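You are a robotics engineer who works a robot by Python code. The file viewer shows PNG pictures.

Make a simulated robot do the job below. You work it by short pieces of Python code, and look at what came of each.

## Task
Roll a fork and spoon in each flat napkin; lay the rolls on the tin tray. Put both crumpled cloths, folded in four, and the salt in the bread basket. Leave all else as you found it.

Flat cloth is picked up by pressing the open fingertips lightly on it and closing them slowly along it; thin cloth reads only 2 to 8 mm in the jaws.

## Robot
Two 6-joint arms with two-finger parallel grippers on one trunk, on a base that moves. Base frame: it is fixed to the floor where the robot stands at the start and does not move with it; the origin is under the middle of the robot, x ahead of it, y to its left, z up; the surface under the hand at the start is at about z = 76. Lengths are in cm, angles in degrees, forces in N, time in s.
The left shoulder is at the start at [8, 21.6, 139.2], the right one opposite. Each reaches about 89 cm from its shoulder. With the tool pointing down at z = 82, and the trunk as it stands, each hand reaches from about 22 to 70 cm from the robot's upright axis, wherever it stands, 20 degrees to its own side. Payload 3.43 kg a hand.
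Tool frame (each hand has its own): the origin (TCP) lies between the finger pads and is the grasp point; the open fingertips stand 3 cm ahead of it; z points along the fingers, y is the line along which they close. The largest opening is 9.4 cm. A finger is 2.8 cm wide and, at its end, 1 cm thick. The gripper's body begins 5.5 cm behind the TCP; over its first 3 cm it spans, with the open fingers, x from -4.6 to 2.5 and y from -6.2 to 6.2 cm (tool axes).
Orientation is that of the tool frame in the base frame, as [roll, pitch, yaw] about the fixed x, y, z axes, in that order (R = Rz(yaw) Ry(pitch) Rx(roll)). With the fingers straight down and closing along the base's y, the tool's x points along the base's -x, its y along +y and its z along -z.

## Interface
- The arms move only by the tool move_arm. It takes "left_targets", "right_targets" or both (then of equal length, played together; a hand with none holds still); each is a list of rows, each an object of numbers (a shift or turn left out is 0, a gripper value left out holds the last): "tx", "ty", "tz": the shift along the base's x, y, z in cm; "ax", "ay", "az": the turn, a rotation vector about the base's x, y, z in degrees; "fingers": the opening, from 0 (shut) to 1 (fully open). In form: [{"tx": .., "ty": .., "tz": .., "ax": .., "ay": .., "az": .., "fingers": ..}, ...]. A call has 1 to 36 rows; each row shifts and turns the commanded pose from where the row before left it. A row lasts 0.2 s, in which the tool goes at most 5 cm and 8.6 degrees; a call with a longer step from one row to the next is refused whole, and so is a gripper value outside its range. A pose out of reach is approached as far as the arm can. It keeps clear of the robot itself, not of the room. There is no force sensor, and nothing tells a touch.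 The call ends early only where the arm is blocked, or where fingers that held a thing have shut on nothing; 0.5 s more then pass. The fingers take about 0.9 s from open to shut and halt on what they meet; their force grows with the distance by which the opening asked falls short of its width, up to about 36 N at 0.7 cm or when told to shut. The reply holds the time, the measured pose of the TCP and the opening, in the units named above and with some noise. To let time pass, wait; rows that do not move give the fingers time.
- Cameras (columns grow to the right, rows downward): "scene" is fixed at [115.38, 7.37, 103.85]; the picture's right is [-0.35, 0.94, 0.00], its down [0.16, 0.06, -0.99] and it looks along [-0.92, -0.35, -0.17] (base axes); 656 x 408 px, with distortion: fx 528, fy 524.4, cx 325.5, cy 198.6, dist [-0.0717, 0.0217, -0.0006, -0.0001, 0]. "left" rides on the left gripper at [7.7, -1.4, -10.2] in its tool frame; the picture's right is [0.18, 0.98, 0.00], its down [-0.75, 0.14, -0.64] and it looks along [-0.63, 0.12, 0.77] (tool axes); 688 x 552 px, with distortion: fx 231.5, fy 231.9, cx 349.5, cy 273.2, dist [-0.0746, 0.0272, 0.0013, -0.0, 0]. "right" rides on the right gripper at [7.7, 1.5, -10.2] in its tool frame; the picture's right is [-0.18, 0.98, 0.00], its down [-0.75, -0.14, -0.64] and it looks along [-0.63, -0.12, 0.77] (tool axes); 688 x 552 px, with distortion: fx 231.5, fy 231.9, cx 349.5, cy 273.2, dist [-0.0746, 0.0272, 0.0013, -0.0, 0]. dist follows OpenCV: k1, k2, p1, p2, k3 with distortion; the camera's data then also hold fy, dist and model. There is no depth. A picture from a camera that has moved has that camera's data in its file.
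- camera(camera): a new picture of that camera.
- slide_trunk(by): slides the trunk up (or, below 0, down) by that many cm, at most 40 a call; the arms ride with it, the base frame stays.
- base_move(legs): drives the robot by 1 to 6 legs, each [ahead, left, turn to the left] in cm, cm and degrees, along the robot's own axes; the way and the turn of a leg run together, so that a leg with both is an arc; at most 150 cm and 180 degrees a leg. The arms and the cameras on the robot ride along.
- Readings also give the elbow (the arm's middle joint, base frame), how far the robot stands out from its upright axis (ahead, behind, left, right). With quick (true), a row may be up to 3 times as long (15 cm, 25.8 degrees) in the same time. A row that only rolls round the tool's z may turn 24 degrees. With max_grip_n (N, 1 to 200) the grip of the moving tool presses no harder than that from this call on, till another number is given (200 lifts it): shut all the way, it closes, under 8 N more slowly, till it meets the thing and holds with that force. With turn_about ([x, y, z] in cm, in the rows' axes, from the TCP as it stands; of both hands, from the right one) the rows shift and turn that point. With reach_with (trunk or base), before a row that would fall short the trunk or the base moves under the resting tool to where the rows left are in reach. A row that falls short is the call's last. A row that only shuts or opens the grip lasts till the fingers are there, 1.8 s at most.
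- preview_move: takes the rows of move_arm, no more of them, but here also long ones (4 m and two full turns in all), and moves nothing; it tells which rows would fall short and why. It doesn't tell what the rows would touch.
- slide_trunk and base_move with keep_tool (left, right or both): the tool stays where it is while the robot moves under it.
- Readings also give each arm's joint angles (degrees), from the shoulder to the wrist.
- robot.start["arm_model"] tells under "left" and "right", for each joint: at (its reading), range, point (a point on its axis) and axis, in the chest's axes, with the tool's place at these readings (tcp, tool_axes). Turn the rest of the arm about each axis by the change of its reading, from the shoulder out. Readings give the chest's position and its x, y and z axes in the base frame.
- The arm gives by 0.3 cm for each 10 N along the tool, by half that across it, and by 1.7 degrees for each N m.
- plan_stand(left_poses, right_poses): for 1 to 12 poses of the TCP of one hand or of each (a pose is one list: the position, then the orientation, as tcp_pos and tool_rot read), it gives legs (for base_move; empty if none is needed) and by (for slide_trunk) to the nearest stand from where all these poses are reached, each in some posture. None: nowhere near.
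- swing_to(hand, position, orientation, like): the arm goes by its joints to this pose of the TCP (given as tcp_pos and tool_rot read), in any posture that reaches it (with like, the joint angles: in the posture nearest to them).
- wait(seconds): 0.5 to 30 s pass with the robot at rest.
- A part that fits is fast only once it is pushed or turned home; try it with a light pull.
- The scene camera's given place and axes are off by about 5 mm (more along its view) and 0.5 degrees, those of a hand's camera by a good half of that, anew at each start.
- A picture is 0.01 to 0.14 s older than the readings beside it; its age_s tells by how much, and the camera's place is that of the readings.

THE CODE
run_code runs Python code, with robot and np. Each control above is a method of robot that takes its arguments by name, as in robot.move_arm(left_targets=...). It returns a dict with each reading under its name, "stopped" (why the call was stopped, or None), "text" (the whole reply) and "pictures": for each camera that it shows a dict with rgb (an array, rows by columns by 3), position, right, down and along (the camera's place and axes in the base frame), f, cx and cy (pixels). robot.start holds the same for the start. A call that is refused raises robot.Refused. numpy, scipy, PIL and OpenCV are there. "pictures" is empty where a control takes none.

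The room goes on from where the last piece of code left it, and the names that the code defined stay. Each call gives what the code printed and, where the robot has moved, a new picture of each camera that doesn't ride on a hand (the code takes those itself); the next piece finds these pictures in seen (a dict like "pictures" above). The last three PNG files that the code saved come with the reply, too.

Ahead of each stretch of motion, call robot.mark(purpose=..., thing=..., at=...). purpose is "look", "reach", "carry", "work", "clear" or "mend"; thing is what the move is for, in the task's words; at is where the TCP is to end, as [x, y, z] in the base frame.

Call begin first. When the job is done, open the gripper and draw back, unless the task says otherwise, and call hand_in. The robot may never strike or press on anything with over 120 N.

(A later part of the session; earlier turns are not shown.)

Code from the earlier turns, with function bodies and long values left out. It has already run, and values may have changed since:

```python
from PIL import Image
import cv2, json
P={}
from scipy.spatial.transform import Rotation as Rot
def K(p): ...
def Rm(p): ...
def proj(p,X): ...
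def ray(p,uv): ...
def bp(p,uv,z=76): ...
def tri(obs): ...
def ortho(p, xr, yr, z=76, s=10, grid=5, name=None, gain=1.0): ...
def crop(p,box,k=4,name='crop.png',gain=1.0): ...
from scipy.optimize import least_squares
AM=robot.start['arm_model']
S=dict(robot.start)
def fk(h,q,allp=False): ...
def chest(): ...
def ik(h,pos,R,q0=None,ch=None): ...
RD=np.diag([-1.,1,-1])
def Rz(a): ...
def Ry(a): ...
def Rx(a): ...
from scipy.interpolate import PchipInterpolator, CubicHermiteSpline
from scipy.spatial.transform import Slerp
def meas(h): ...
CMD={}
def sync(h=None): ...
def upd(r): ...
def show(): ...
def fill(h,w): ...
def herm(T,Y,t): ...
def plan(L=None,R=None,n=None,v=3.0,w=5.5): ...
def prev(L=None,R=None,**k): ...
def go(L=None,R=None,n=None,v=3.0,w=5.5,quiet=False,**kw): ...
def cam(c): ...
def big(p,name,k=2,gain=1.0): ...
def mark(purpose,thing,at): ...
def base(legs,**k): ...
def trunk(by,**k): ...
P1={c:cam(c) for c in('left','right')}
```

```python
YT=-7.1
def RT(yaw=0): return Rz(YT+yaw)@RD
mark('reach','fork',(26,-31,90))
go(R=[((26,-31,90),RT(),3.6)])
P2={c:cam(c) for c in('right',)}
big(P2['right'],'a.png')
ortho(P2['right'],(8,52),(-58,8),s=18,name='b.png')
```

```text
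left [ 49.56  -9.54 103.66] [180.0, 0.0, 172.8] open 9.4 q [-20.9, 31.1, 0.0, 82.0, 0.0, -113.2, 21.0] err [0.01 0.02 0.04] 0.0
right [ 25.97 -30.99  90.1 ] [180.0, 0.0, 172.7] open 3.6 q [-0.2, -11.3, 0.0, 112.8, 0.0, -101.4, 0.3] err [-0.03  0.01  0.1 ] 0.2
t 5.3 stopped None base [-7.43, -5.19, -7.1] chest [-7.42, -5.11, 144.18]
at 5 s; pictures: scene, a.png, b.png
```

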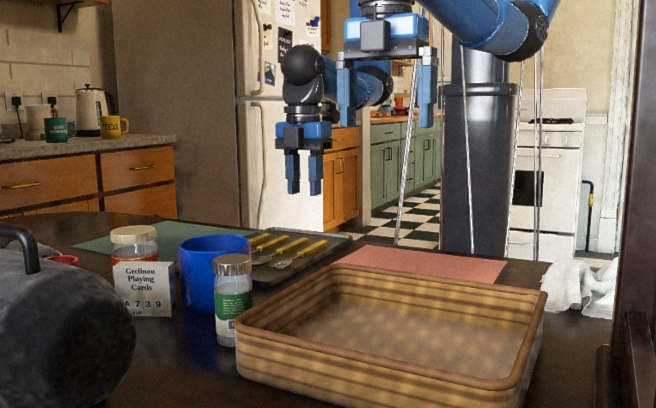

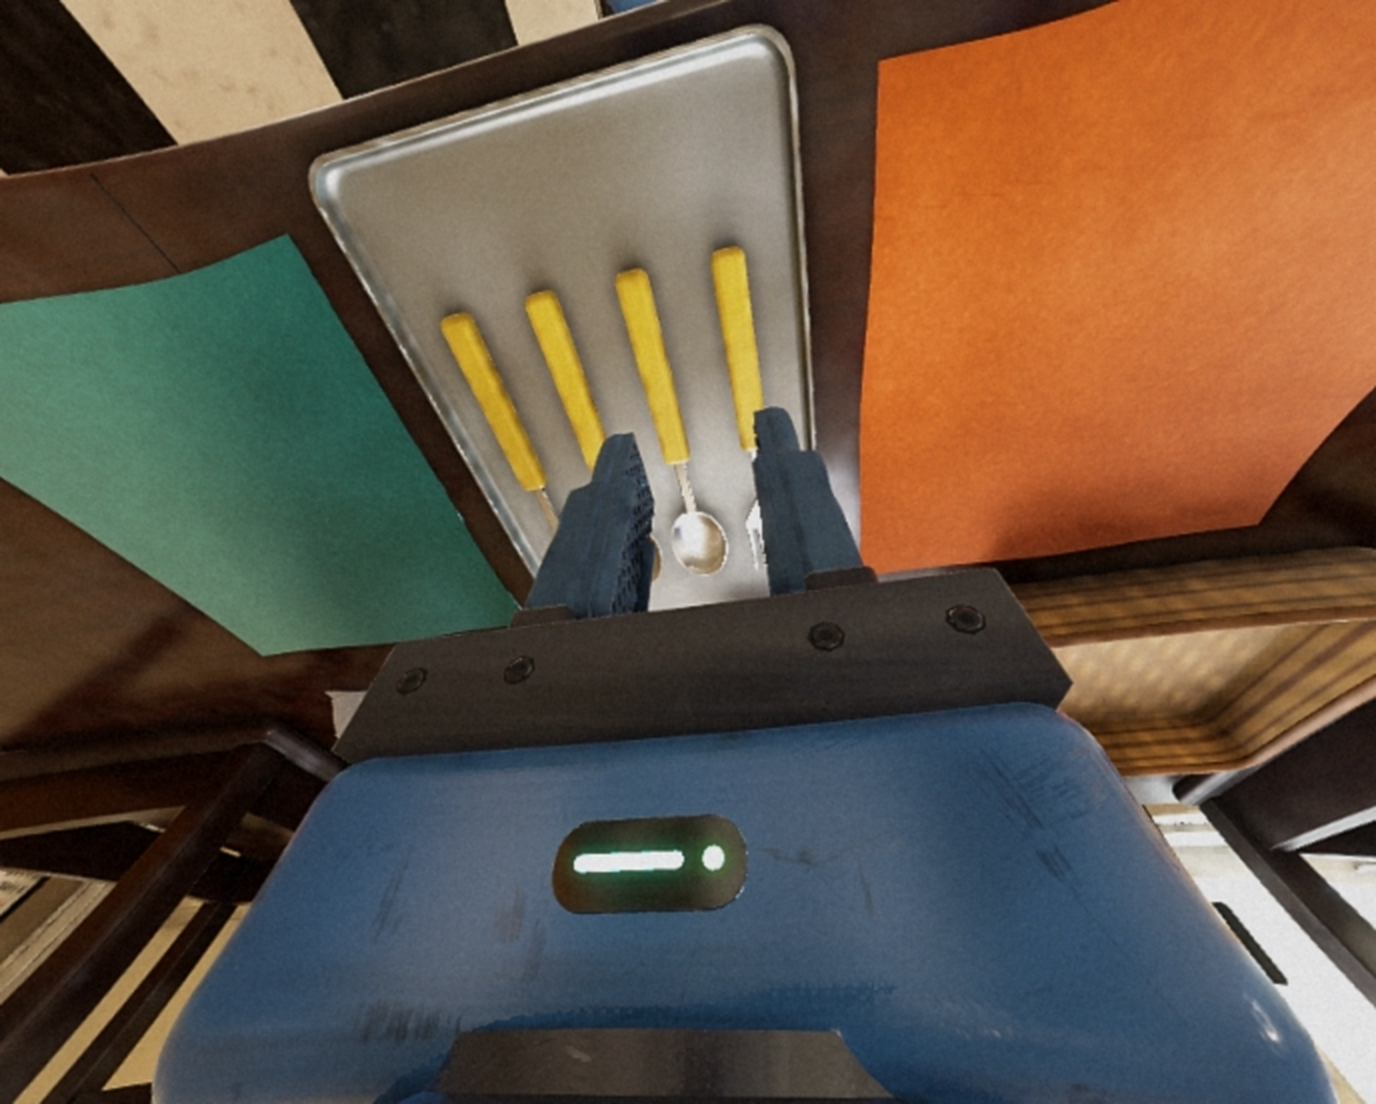

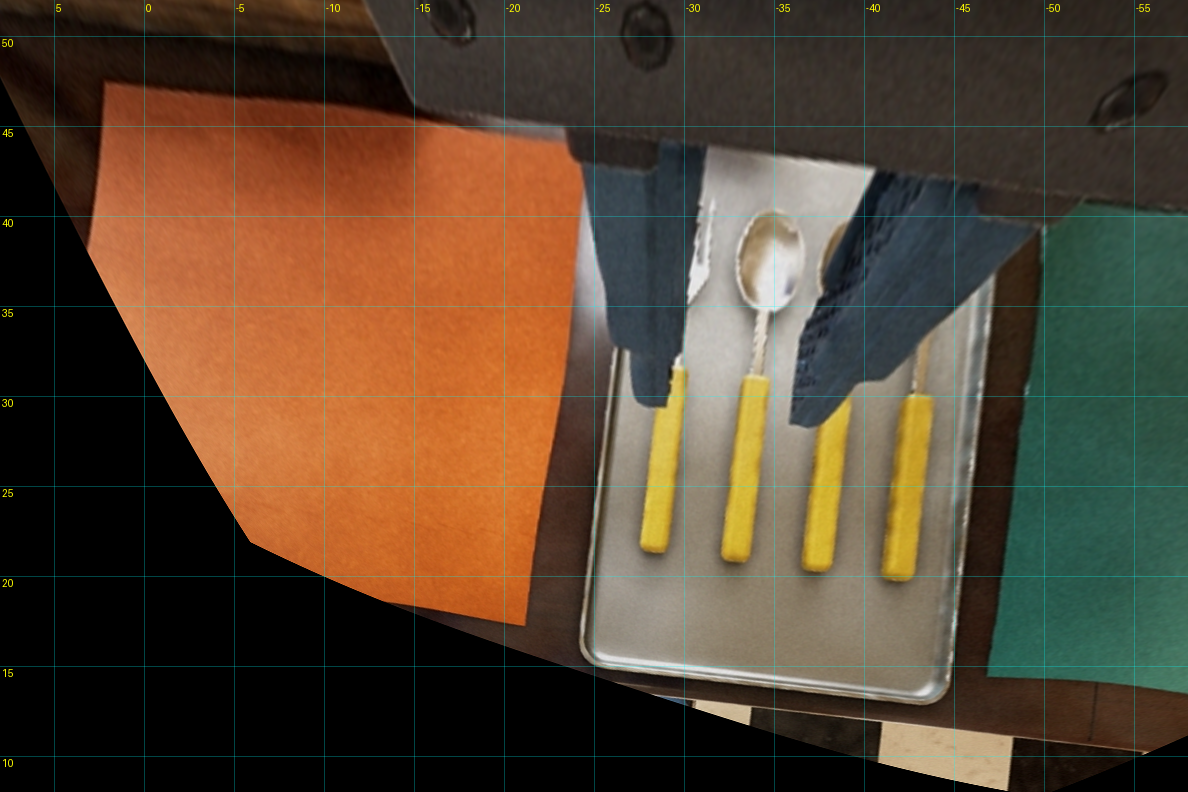

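```python
RZT=Rz(YT)
def T(u,v,z): return RZT@np.array([u,v,z],float)
def U(X): return np.round(np.asarray(X)@RZT,2)
def orthoT(p,ur,vr,z=76,s=10,grid=5,name=None,gain=1.0):
    q=dict(p)
    for k in('position','right','down','along'): q[k]=RZT.T@p[k]
    return ortho(q,ur,vr,z,s,grid,name,gain)
def refine(p,uv,w=4):
    g=cv2.cvtColor(p['rgb'],cv2.COLOR_RGB2GRAY).astype(np.float32)
    c=np.array([[uv]],np.float32); cv2.cornerSubPix(g,c,(w,w),(-1,-1),(3,40,.01)); return c[0,0]
views=[P['right'],P1['right'],P2['right'],P['left'],P1['left']]
for nm,X,ids in[('orange FL',(47.5,2.1,76),[2,3,4]),('orange FR',(44.1,-24.7,76),[0,1,4]),('green FL',(41.1,-50.4,76),[0,1]),('green FR',(37.9,-77,76),[0,1,2])]:
    obs=[(views[i],refine(views[i],proj(views[i],X))) for i in ids]
    print(nm,tri(obs),[bp(p,[uv])[0] for p,uv in obs])
# handles
def yellow(p):
    h=cv2.cvtColor(p['rgb'],cv2.COLOR_RGB2HSV); return (h[...,0]>19)&(h[...,0]<33)&(h[...,1]>120)&(h[...,2]>110)
for z in (76.6,77.0,77.4):
  for p in (P1['right'],P2['right']):
    im=np.array(orthoT(p,(22,38),(-43,-22),z=z,s=20,grid=0)); m=yellow({'rgb':im})
    row=m[int((38-31.5)*20)]; e=np.flatnonzero(np.diff(row.astype(int)))
    print(z,np.round(-22-e/20,2))
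a=orthoT(P1['right'],(15,52),(-46,-18),z=77,s=22,grid=1); b=orthoT(P2['right'],(15,52),(-46,-18),z=77,s=22,grid=1)
Image.fromarray(np.hstack([a,b])).save('a.png')
crop(P['scene'],(235,220,360,290),9,'b.png',1.3)
```

```text
orange FL (array([47.5 ,  1.96, 76.09]), [array([-1.6,  1.2]), array([ 1.3, -0.1]), array([ 0.1, -0.9])]) [array([47.43,  2.19, 76.  ]), array([47.53,  1.83, 76.  ]), array([47.63,  2.  , 76.  ])]
orange FR (array([ 44.08, -24.69,  75.99]), [array([ 0.1, -0.2]), array([-0.2,  0.3]), array([ 0. , -0.2])]) [array([ 44.1, -24.7,  76. ]), array([ 44.03, -24.69,  76.  ]), array([ 44.1, -24.7,  76. ])]
green FL (array([ 41.27, -50.42,  76.14]), [array([-0.1,  0.2]), array([ 0. , -0.1])]) [array([ 41.27, -50.44,  76.  ]), array([ 41.35, -50.43,  76.  ])]
green FR (array([ 38.01, -77.36,  75.59]), [array([2.2, 0.2]), array([-0.2,  0. ]), array([-0.8,  0.3])]) [array([ 37.97, -77.09,  76.  ]), array([ 37.87, -77.03,  76.  ]), array([ 37.65, -76.32,  76.  ])]
76.6 [-24.1  -25.6  -28.55 -30.1  -33.05 -34.65 -37.5  -39.05]
76.6 [-24.6  -26.1  -29.   -30.55 -33.4  -35.1  -37.65 -39.6 ]
77.0 [-24.4  -25.9  -28.8  -30.35 -33.25 -34.8  -37.65 -39.15]
77.0 [-24.6  -26.1  -28.95 -30.5  -33.25 -34.95 -37.45 -39.35]
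77.4 [-24.7  -26.15 -29.   -30.55 -33.45 -34.95 -37.75 -39.3 ]
77.4 [-24.65 -26.1  -28.9  -30.4  -33.1  -34.75 -37.4  -39.1 ]
at 5 s; pictures: a.png, b.png
```

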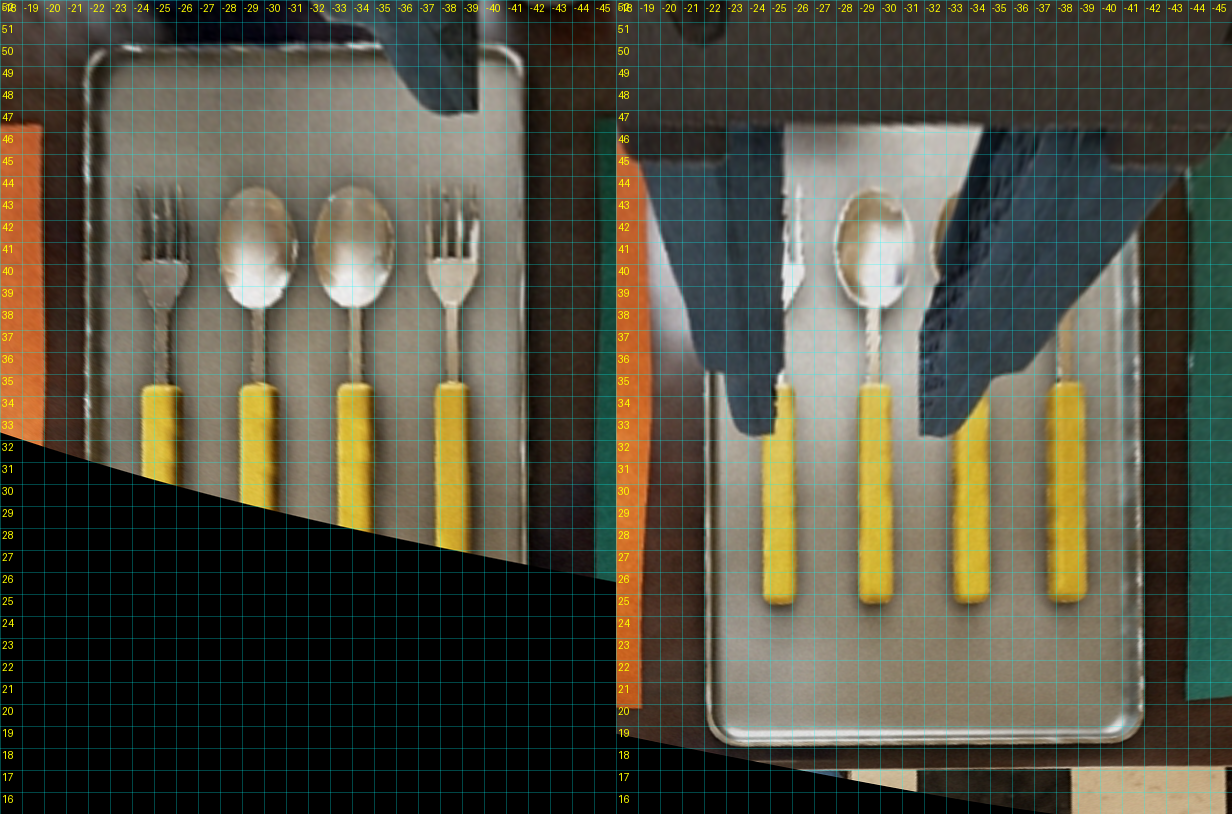

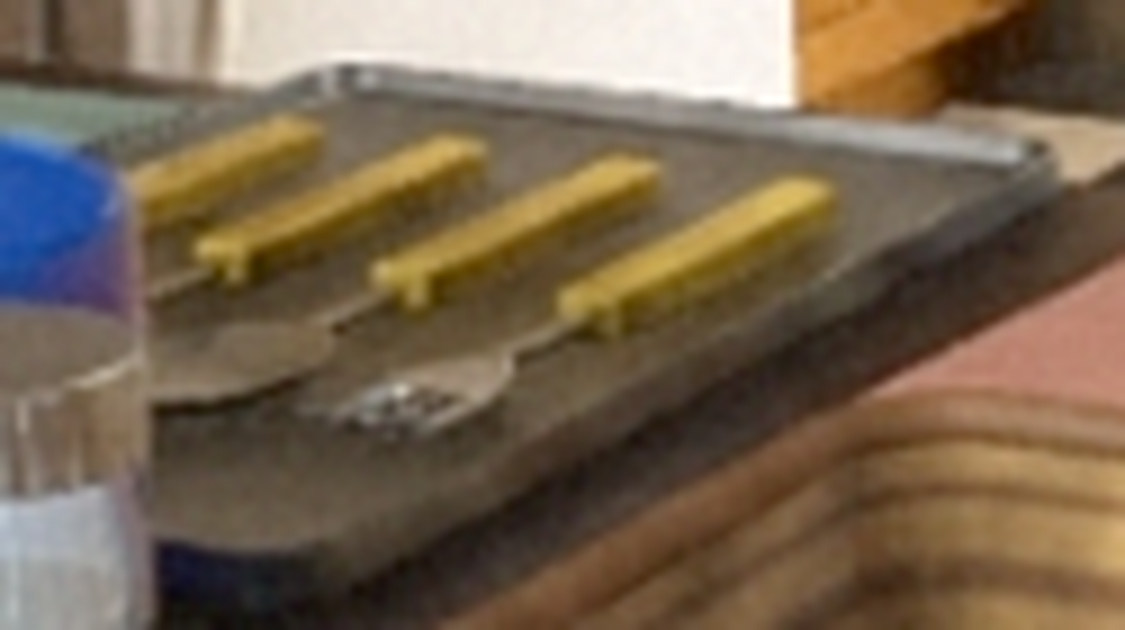

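```python
for h,pos,R in [('right',T(31.2,-59.9,79.3),RT(90)),('right',T(31.2,-56.8,79.3),RT(-90)),('right',T(30.8,-7.15,79.3),RT(90)),('right',T(21.5,-13,79),RT(90)),('left',T(21.5,2,79),RT(-90)),('right',T(45.5,-13,79),RT(90)),('left',T(45.5,2,79),RT(-90)),
   ('right',T(33,-13,83),RZT@Ry(35)@Rz(90)@RD),('left',T(33,2,83),RZT@Ry(35)@Rz(-90)@RD),('right',T(20,-13,80),RZT@Ry(-40)@Rz(90)@RD),('left',T(20,2,80),RZT@Ry(-40)@Rz(-90)@RD)]:
    print(h,U(pos),np.round(R[:,2],2),ik(h,pos,R))
for z in(82,83):
    a=orthoT(P['left'],(44,82),(-20,20),z=z,s=12,grid=2); b=orthoT(P1['left'],(44,82),(-20,20),z=z,s=12,grid=2); c=orthoT(P['scene'],(44,82),(-20,20),z=z,s=12,grid=2)
    Image.fromarray(np.hstack([a,b,c])).save(f'z{z}.png')
```

```text
right [ 31.2 -59.9  79.3] [ 0.  0. -1.] (array([  47.,   17.,    0.,   60.,    0.,  -77., -137.]), 0.0)
right [ 31.2 -56.8  79.3] [ 0.  0. -1.] (array([ 44.,  13.,   0.,  66.,   0., -79.,  46.]), 0.0)
right [30.8  -7.15 79.3 ] [ 0.  0. -1.] (array([-35.,   2.,   0.,  79.,   0., -82., -55.]), 0.0)
right [ 21.5 -13.   79. ] [ 0.  0. -1.] (array([-36., -15.,   0.,  96.,   0., -81., -54.]), 0.0)
left [21.5  2.  79. ] [ 0.  0. -1.] (array([-34., -16.,   0.,  97.,  -0., -81., -56.]), 0.0)
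right [ 45.5 -13.   79. ] [ 0.  0. -1.] (array([-18.,  22.,   0.,  51.,   0., -73., -72.]), 0.0)
left [45.5  2.  79. ] [ 0.  0. -1.] (array([-17.,  22.,   0.,  52.,  -0., -74., -73.]), 0.0)
right [ 33. -13.  83.] [-0.57  0.07 -0.82] (array([ -19.,   21.,    0.,   54.,   11., -108.,  -71.]), 0.0)
left [33.  2. 83.] [-0.57  0.07 -0.82] (array([ -17.,   20.,    0.,   56.,   10., -109.,  -72.]), 0.0)
right [ 20. -13.  80.] [ 0.64 -0.08 -0.77] (array([-69., -27.,   0.,  96., -43., -61.,  -2.]), 0.0)
left [20.  2. 80.] [ 0.64 -0.08 -0.77] (array([-68., -28.,   0.,  97., -43., -60.,  -3.]), 0.0)
at 5 s; pictures: z82.png, z83.png
```

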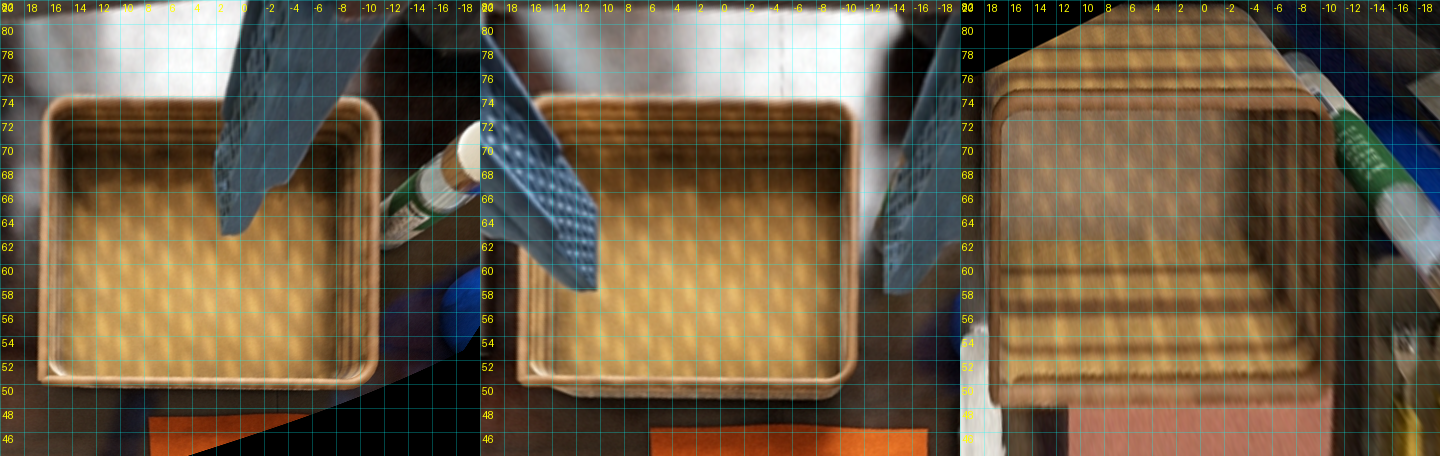

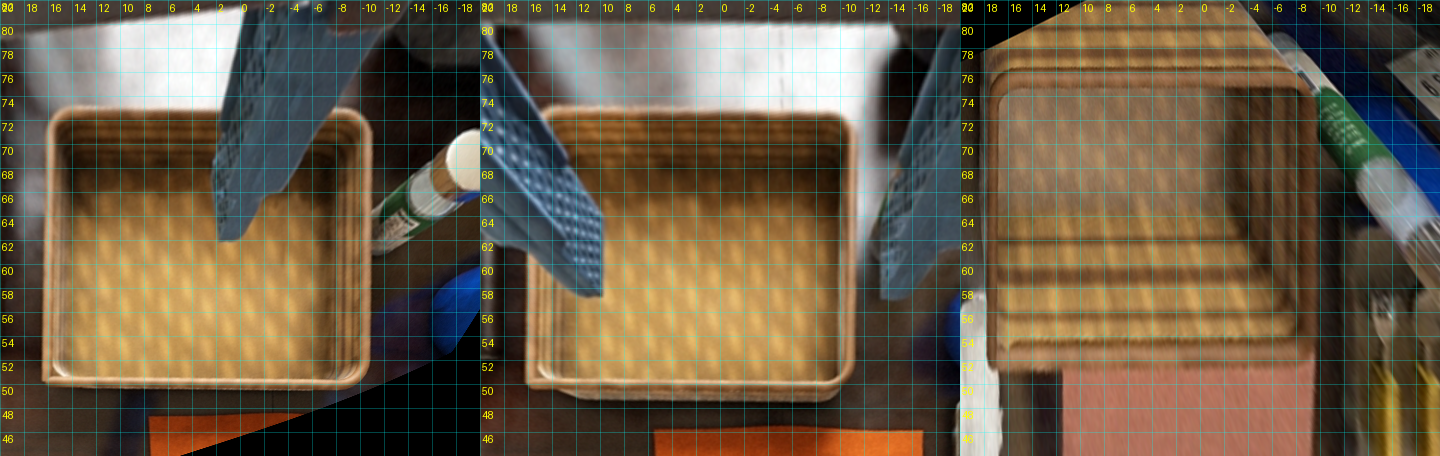

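```python
def grip(L=None,R=None,n=1,**kw):
    a={}
    for h,f in(('left',L),('right',R)):
        if f is not None:
            f0=CMD[h][2]; a[h+'_targets']=[dict(fingers=float(f0+(f/9.4-f0)*(i+1)/n)) for i in range(n)]; CMD[h][2]=f/9.4
    r=robot.move_arm(**a,**kw); upd(r); print('grip',S['left_opening'],S['right_opening'],r['stopped']); return r
mark('reach','spoon',T(32.5,-34.05,79.5))
go(R=[(T(32.5,-34.05,83.5),RT(),2.8),(T(32.5,-34.05,79.5),)],n=[4,3])
grip(R=0,max_grip_n=20)
pa=cam('right')
assert 0.9<S['right_opening']<1.8
mark('carry','spoon',T(31.2,-59.9,79.4))
go(R=[(T(32.5,-34.5,84),RT(2)),(T(31.2,-59.9,83),RT(90))],n=[3,None],w=7)
pb=cam('right')
Image.fromarray(np.hstack([pa['rgb'],pb['rgb']])).save('a.png')
orthoT(pb,(12,52),(-76,-30),s=20,name='b.png')
```

```text
left [ 49.57  -9.54 103.65] [180.0, 0.0, 172.8] open 9.4 q [-20.9, 31.1, 0.0, 82.0, 0.0, -113.2, 21.0] err [0.02 0.02 0.03] 0.0
right [ 28.03 -37.84  79.59] [-179.9, 0.1, 173.2] open 2.68 q [11.6, -4.5, 0.0, 87.2, -0.1, -82.7, -12.0] err [-0.01 -0.03  0.09] 0.3
t 7.2 stopped None base [-7.43, -5.18, -7.1] chest [-7.41, -5.12, 144.19]
grip 9.4 1.41 None
left [ 49.57  -9.55 103.65] [180.0, 0.0, 172.8] open 9.4 q [-20.9, 31.1, 0.0, 82.0, 0.0, -113.2, 21.0] err [0.02 0.01 0.03] 0.0
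right [ 23.51 -63.28  83.06] [-179.9, -0.1, -96.9] open 1.41 q [47.1, 14.5, 0.0, 70.5, 0.1, -84.9, -137.4] err [-0.05  0.02  0.06] 0.2
t 12.6 stopped None base [-7.43, -5.18, -7.1] chest [-7.41, -5.13, 144.18]
at 13 s; pictures: scene, a.png, b.png
```

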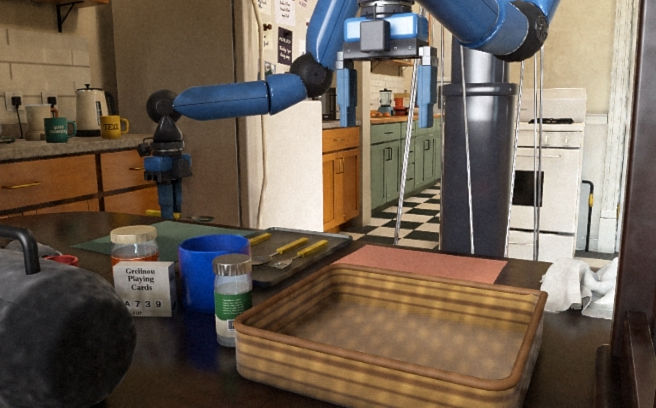

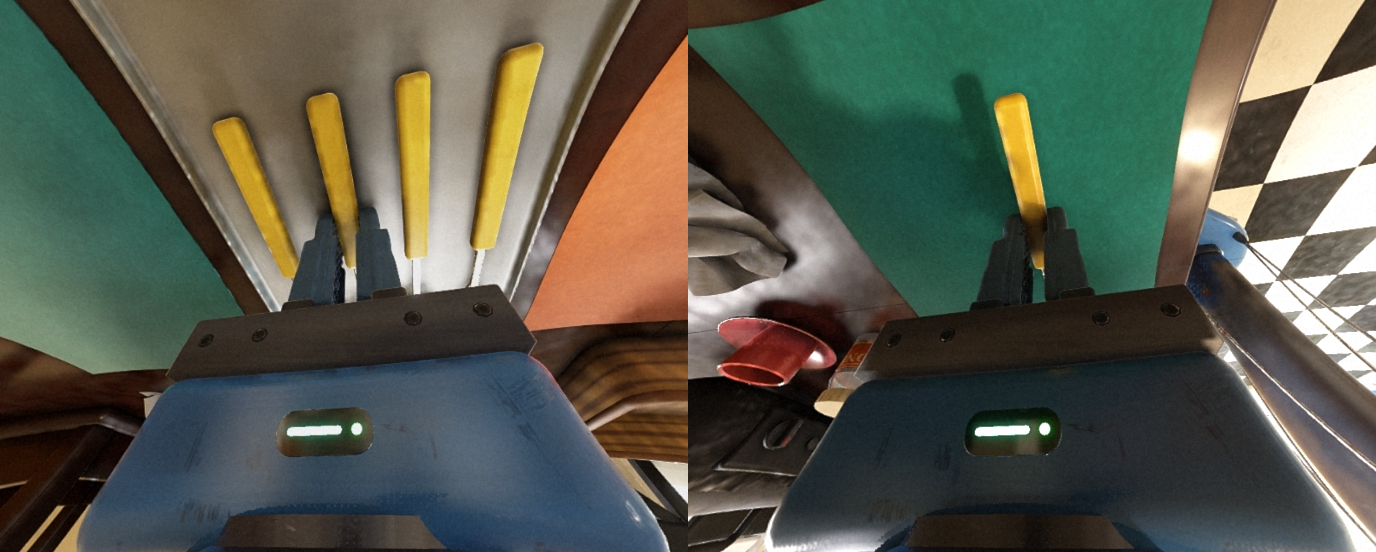

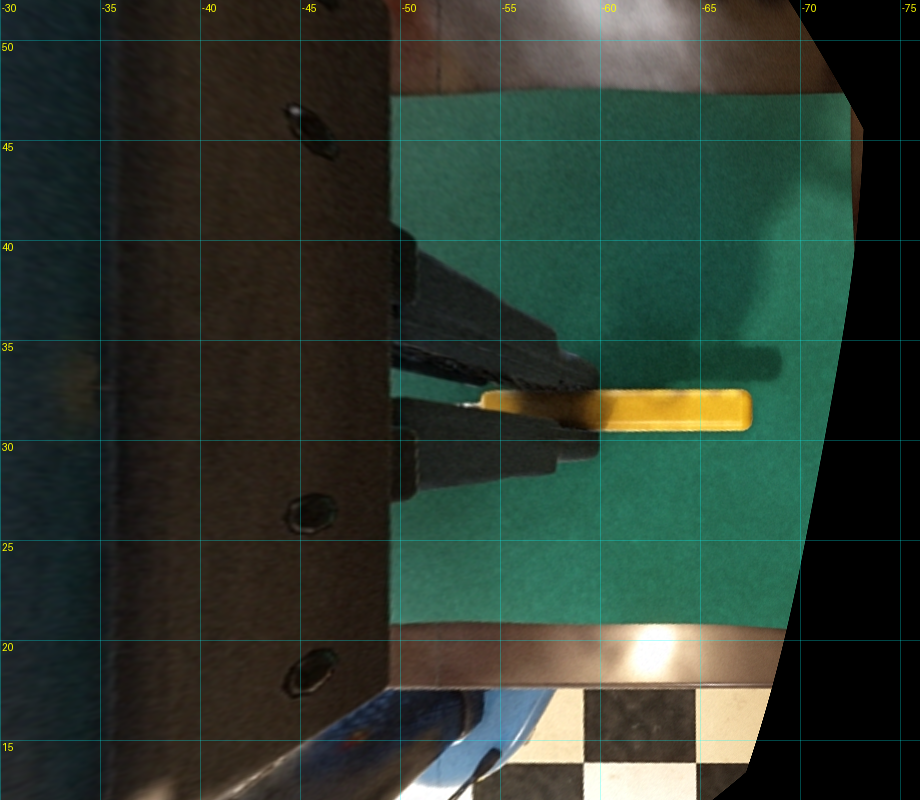

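```python
go(R=[(T(31.3,-59.9,79.35),)],n=[4],quiet=True)
grip(R=2.7)
mark('reach','fork',T(32.5,-38.35,79.5))
go(R=[(T(31.3,-59.9,83.5),)],n=[3],quiet=True)
pa=cam('right')
go(R=[(T(32.5,-38.35,83.5),RT()),(T(32.5,-38.35,79.5),)],n=[None,3],w=7)
grip(R=0)
assert 0.9<S['right_opening']<1.8
mark('carry','fork',T(31.3,-59.9,80.4))
go(R=[(T(32.5,-38.7,84),RT(2)),(T(31.3,-59.9,83),RT(90))],n=[3,None],w=7)
pb=cam('right')
Image.fromarray(np.hstack([pa['rgb'],pb['rgb']])).save('a.png')
orthoT(pa,(22,42),(-72,-48),z=77.1,s=30,grid=1,name='b.png')
```

```text
grip 9.4 2.71 None
left [ 49.56  -9.54 103.66] [180.0, 0.0, 172.8] open 9.4 q [-20.9, 31.1, 0.0, 82.0, 0.0, -113.2, 21.0] err [0.01 0.02 0.04] 0.0
right [ 27.49 -42.04  79.53] [180.0, 0.1, 172.9] open 2.71 q [18.9, -2.7, 0.0, 85.2, 0.1, -82.5, -19.0] err [-0.02  0.03  0.03] 0.1
t 19.6 stopped None base [-7.43, -5.18, -7.1] chest [-7.42, -5.12, 144.19]
grip 9.4 1.41 None
left [ 49.57  -9.55 103.66] [180.0, 0.0, 172.8] open 9.4 q [-20.9, 31.1, 0.0, 82.0, 0.0, -113.2, 21.0] err [0.02 0.01 0.04] 0.0
right [ 23.61 -63.26  83.15] [179.9, -0.2, -97.1] open 1.41 q [46.8, 14.7, 0.0, 70.5, -0.2, -85.1, -137.0] err [-0.05  0.05  0.15] 0.2
t 25.4 stopped None base [-7.43, -5.18, -7.1] chest [-7.41, -5.13, 144.18]
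at 25 s; pictures: scene, a.png, b.png
```

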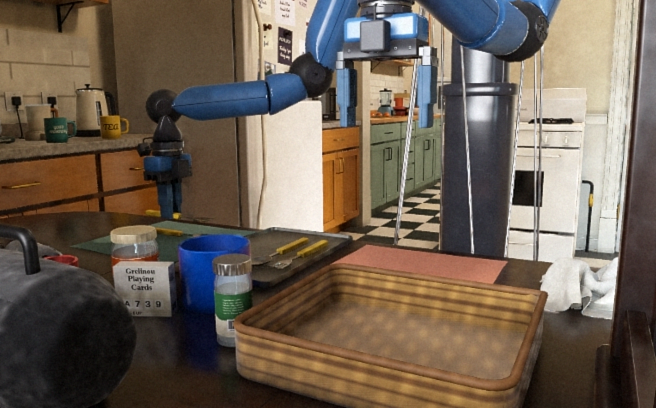

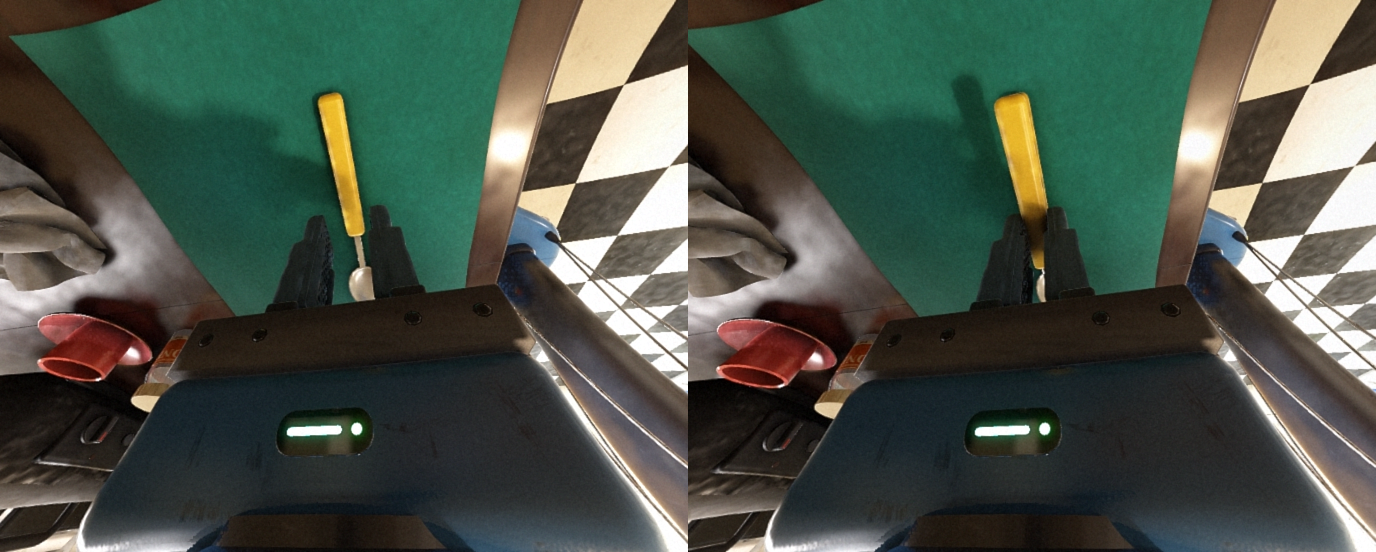

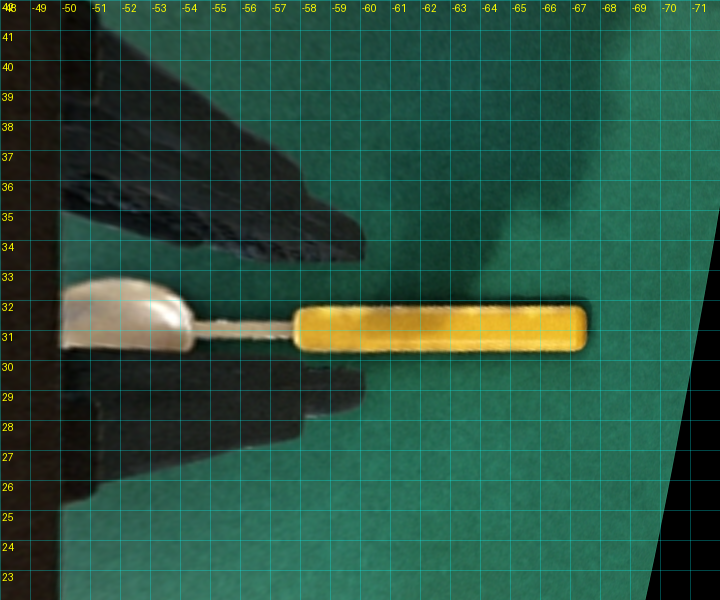

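```python
go(R=[(T(31.3,-59.9,80.4),)],n=[4])
pc=cam('right')
grip(R=2.7)
mark('reach','spoon',T(32.5,-29.7,79.5))
go(R=[(T(31.3,-59.9,84.5),)],n=[3],quiet=True)
pa=cam('right')
Image.fromarray(np.hstack([pc['rgb'],pa['rgb']])).save('a.png')
orthoT(pa,(22,42),(-72,-48),z=77.6,s=30,grid=1,name='b.png')
crop(cam('scene'),(100,190,260,260),7,'c.png',1.3)
```

```text
left [ 49.57  -9.55 103.66] [180.0, 0.0, 172.8] open 9.4 q [-20.9, 31.1, 0.0, 82.0, 0.0, -113.2, 21.0] err [0.02 0.01 0.04] 0.0
right [ 23.57 -63.27  80.56] [179.9, -0.2, -97.1] open 1.41 q [46.9, 15.8, 0.0, 64.0, -0.2, -79.8, -137.0] err [-0.09  0.04  0.16] 0.2
t 26.5 stopped None base [-7.43, -5.18, -7.1] chest [-7.41, -5.13, 144.18]
grip 9.4 2.71 None
at 28 s; pictures: scene, a.png, b.png, c.png
```

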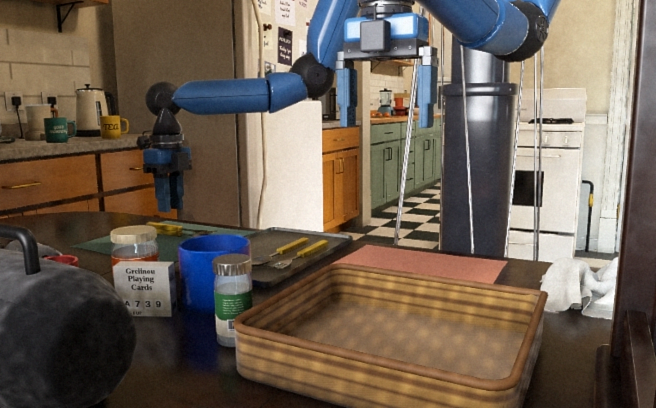

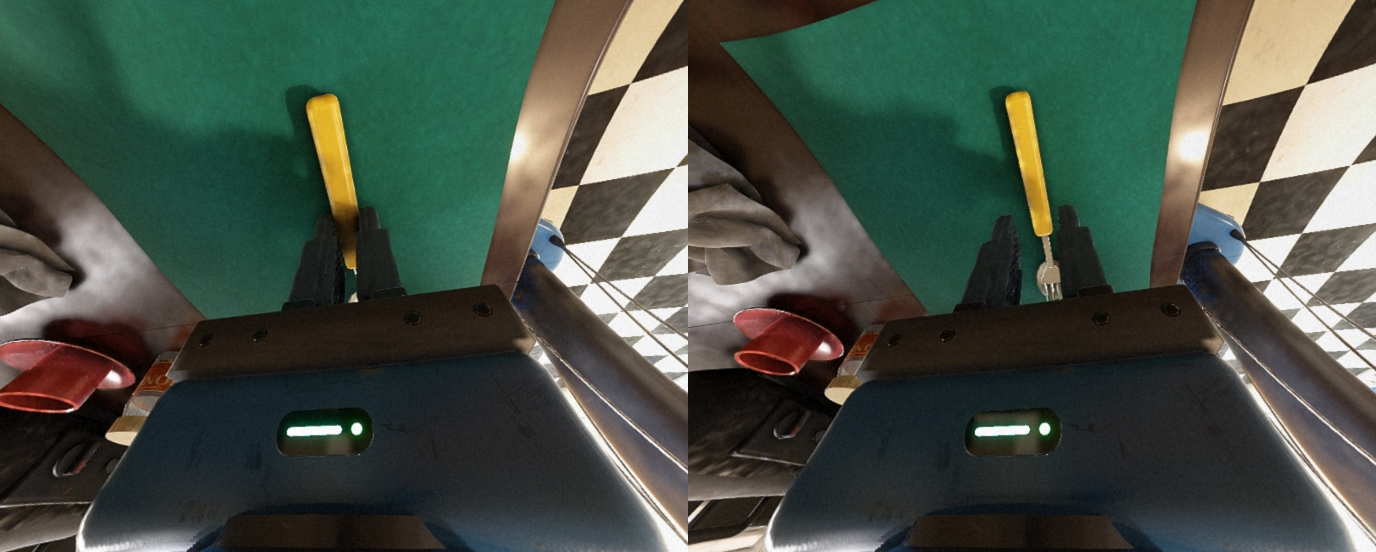

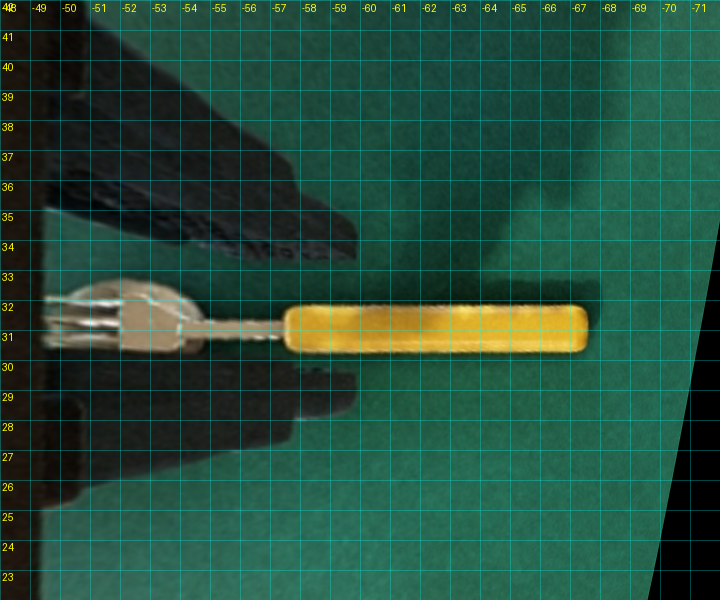

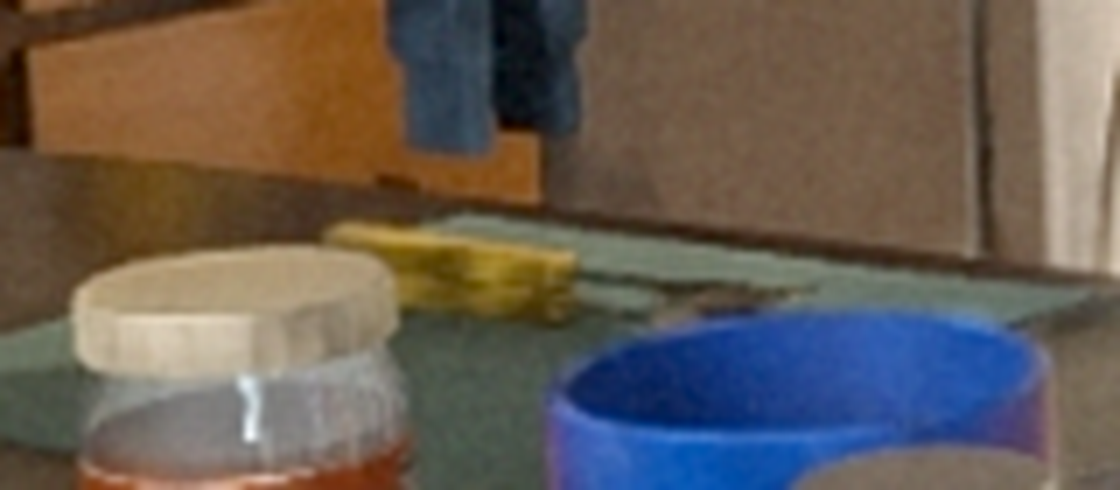

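```python
mark('reach','spoon',T(32.5,-29.7,79.5))
prev(L=[(T(30,17,94),RT(-70),4.0),(T(26,17,92),RT(-90))],R=[(T(32.5,-29.7,84),RT()),(T(32.5,-29.7,79.5),)],n=[None,3],w=7)
go(L=[(T(27,17,93),RT(-85),4.0),(T(26,17,92),RT(-90))],R=[(T(32.5,-29.7,84),RT()),(T(32.5,-29.7,79.5),)],n=[None,3],w=7)
PL=cam('left')
grip(R=0)
assert 0.9<S['right_opening']<1.8
mark('carry','spoon',T(30.8,-7.15,79.35))
go(R=[(T(32.5,-29.3,84),RT(2)),(T(30.8,-7.15,83),RT(90)),(T(30.8,-7.15,79.35),)],n=[3,None,4],w=7)
grip(R=2.6)
mark('reach','fork',T(32.5,-25.35,79.5))
go(R=[(T(30.8,-7.15,83.5),),(T(32.5,-25.35,83.5),RT()),(T(32.5,-25.35,79.5),)],n=[3,None,3],w=7)
grip(R=0)
assert 0.9<S['right_opening']<1.8
mark('carry','fork',T(30.8,-7.15,80.4))
go(R=[(T(32.5,-25.0,84),RT(2)),(T(30.8,-7.15,83.5),RT(90)),(T(30.8,-7.15,80.35),)],n=[3,None,4],w=7)
grip(R=2.7)
mark('clear','fork',T(28,-9,85))
go(R=[(T(30.8,-7.15,83),),(T(28,-9,85),None,4.0)],n=[2,2])
pl=cam('left');pr=cam('right')
Image.fromarray(np.hstack([pl['rgb'],pr['rgb']])).save('a.png')
orthoT(PL,(12,55),(-25,40),s=16,name='b.png')
orthoT(pr,(12,55),(-25,15),s=16,name='c.png')
```

```text
19 rows: left hand would fall short: row 6 (row 6: joint 5 at its end (1 is at the shoulder); short by 1.2 cm and 2.0 degrees; another posture of the arm reaches the last pose; with reach_with the robot looks for a place from which the rows are in reach)
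left [ 46.    -5.21 101.8 ] [180.0, 0.1, 158.5] open 7.7 q [-18.3, 22.2, 0.0, 93.3, 0.1, -115.3, 4.1] err [ 18.1  -18.87   9.8 ] 75.6
right [ 24.7  -56.3   84.63] [-180.0, -0.1, -117.8] open 2.71 q [39.7, 6.2, 0.0, 84.4, -0.1, -90.5, -109.1] err [ -3.88 -22.81   5.13] 69.3
t 30.4 stopped None base [-7.43, -5.18, -7.1] chest [-7.4, -5.14, 144.18]
grip 7.7 0.0 None
Traceback (most recent call last):
  File "code12", line 7, in <module>
    assert 0.9<S['right_opening']<1.8
           ^^^^^^^^^^^^^^^^^^^^^^^^^^
AssertionError
at 32 s; pictures: scene
```

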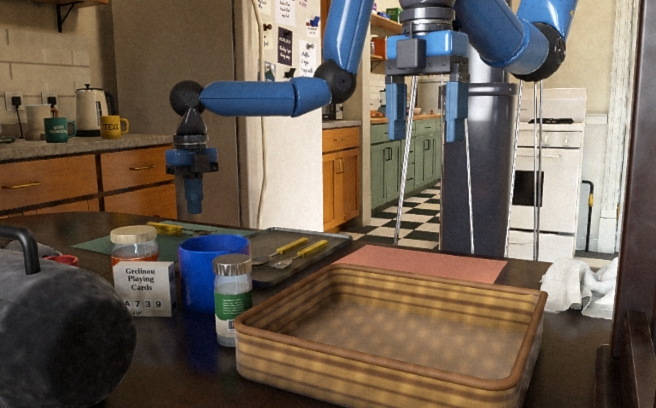

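```python
def rows_for_preview(o):
    N=len(next(iter(o.values()))[0]); kw={}
    for h,x in o.items():
        rows,pos,Rs,f=x; ids=np.unique(np.round(np.linspace(0,N,min(N,36)+1)).astype(int)); rr=[]
        for a,b in zip(ids[:-1],ids[1:]):
            d=pos[b]-pos[a]; an=np.degrees((Rs[int(b)]*Rs[int(a)].inv()).as_rotvec())
            rr.append(dict(tx=float(d[0]),ty=float(d[1]),tz=float(d[2]),ax=float(an[0]),ay=float(an[1]),az=float(an[2]),fingers=float(np.clip(f[b],0,1))))
        kw[h+'_targets']=rr
    return kw
def go(L=None,R=None,n=None,v=3.0,w=5.5,quiet=False,check=True,tol=1.2,**kw):
    o=plan(L,R,n,v,w); N=len(next(iter(o.values()))[0])
    if check:
        t=robot.preview_move(**rows_for_preview(o))['text']
        if 'short' in t: raise RuntimeError('preview: '+t)
    nch=int(np.ceil(N/36)); cuts=np.round(np.linspace(0,N,nch+1)).astype(int)
    for a,b in zip(cuts[:-1],cuts[1:]):
        r=robot.move_arm(**{h+'_targets':x[0][a:b] for h,x in o.items()},**kw); upd(r)
        for h,x in o.items(): CMD[h]=[x[1][b].copy(),x[2][int(b)].as_matrix(),float(x[3][b])]
        if r['stopped'] or any(np.linalg.norm(meas(h)[0]-CMD[h][0])>tol for h in o):
            print('STOPPED',r['text']); show(); sync(); raise RuntimeError('stopped')
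    if not quiet: show()
    return r
sync(); CMD['left'][2]=7.7/9.4; CMD['right'][2]=0
mark('reach','spoon',T(32.5,-29.7,79.5))
go(L=[(T(41,7,95),RT(-45),6.0),(T(28,17,92.5),RT(-85),4.0),(T(26,17,92),RT(-90))],R=[(T(32,-40,84.3),RT(35),2.7),(T(32.5,-29.7,84),RT()),(T(32.5,-29.7,79.5),)],n=[None,None,3],w=7)
PL=cam('left')
grip(R=0)
assert 0.9<S['right_opening']<1.8
mark('carry','spoon',T(30.8,-7.15,79.35))
go(R=[(T(32.5,-29.3,84),RT(2)),(T(30.8,-7.15,83),RT(90)),(T(30.8,-7.15,79.35),)],n=[3,None,4],w=7)
grip(R=2.6)
mark('reach','fork',T(32.5,-25.35,79.5))
go(R=[(T(30.8,-7.15,83.5),),(T(32.5,-25.35,83.5),RT()),(T(32.5,-25.35,79.5),)],n=[3,None,3],w=7)
grip(R=0)
assert 0.9<S['right_opening']<1.8
mark('carry','fork',T(30.8,-7.15,80.4))
go(R=[(T(32.5,-25.0,84),RT(2)),(T(30.8,-7.15,83.5),RT(90)),(T(30.8,-7.15,80.35),)],n=[3,None,4],w=7)
grip(R=2.7)
mark('clear','fork',T(28,-9,85))
go(R=[(T(30.8,-7.15,83),),(T(28,-9,85),None,4.0)],n=[2,2])
pl=cam('left');pr=cam('right')
Image.fromarray(np.hstack([pl['rgb'],pr['rgb']])).save('a.png')
orthoT(PL,(12,55),(-25,40),s=16,name='b.png')
orthoT(pr,(12,55),(-25,15),s=16,name='c.png')
```

```text
left [27.87 13.71 92.06] [179.9, 0.2, 83.1] open 4.0 q [3.7, -17.0, 0.0, 121.0, 0.2, -104.0, -93.4] err [-0.03  0.05  0.06] 0.3
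right [ 28.58 -33.44  79.51] [-180.0, -0.2, 172.9] open 2.71 q [3.7, -5.2, 0.0, 87.9, 0.0, -82.8, -3.8] err [0.   0.05 0.01] 0.2
t 35.5 stopped None base [-7.43, -5.18, -7.1] chest [-7.42, -5.11, 144.19]
grip 4.0 1.41 None
left [27.88 13.7  92.07] [179.9, 0.2, 83.1] open 4.0 q [3.7, -16.9, 0.0, 121.0, 0.2, -104.0, -93.4] err [-0.02  0.04  0.07] 0.3
right [ 29.63 -10.83  79.37] [-179.9, -0.1, -97.2] open 1.41 q [-34.9, 2.1, 0.0, 79.6, -0.1, -81.7, -55.1] err [-0.05  0.07  0.02] 0.2
t 42.0 stopped None base [-7.43, -5.18, -7.1] chest [-7.42, -5.1, 144.19]
grip 4.0 2.61 None
left [27.88 13.7  92.07] [179.9, 0.2, 83.1] open 4.0 q [3.7, -16.9, 0.0, 121.0, 0.2, -104.0, -93.4] err [-0.02  0.04  0.07] 0.3
right [ 29.12 -29.13  79.5 ] [-180.0, 0.2, 172.7] open 2.61 q [-4.3, -5.4, 0.0, 88.1, 0.0, -82.4, 4.3] err [0.   0.04 0.  ] 0.3
t 47.5 stopped None base [-7.43, -5.18, -7.1] chest [-7.41, -5.11, 144.19]
grip 4.0 1.41 None
left [27.88 13.7  92.07] [179.9, 0.2, 83.1] open 4.0 q [3.7, -16.9, 0.0, 121.0, 0.2, -104.0, -93.4] err [-0.02  0.04  0.07] 0.3
right [ 29.64 -10.82  80.36] [-179.9, 0.3, -97.3] open 1.41 q [-34.8, 1.6, 0.0, 82.0, 0.2, -83.4, -55.2] err [-0.04  0.08  0.01] 0.4
t 53.5 stopped None base [-7.43, -5.18, -7.1] chest [-7.42, -5.1, 144.18]
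grip 4.0 2.71 None
left [27.91 13.72 92.06] [180.0, 0.2, 83.1] open 4.0 q [3.7, -16.9, 0.0, 121.0, 0.2, -104.0, -93.4] err [0.01 0.06 0.06] 0.3
right [ 26.62 -12.33  84.99] [-179.8, 0.3, -97.3] open 4.0 q [-34.9, -5.0, 0.0, 97.6, 0.2, -92.3, -55.1] err [-0.05  0.06 -0.01] 0.4
t 55.7 stopped None base [-7.43, -5.18, -7.1] chest [-7.37, -5.07, 144.18]
at 56 s; pictures: scene, a.png, b.png, c.png
```

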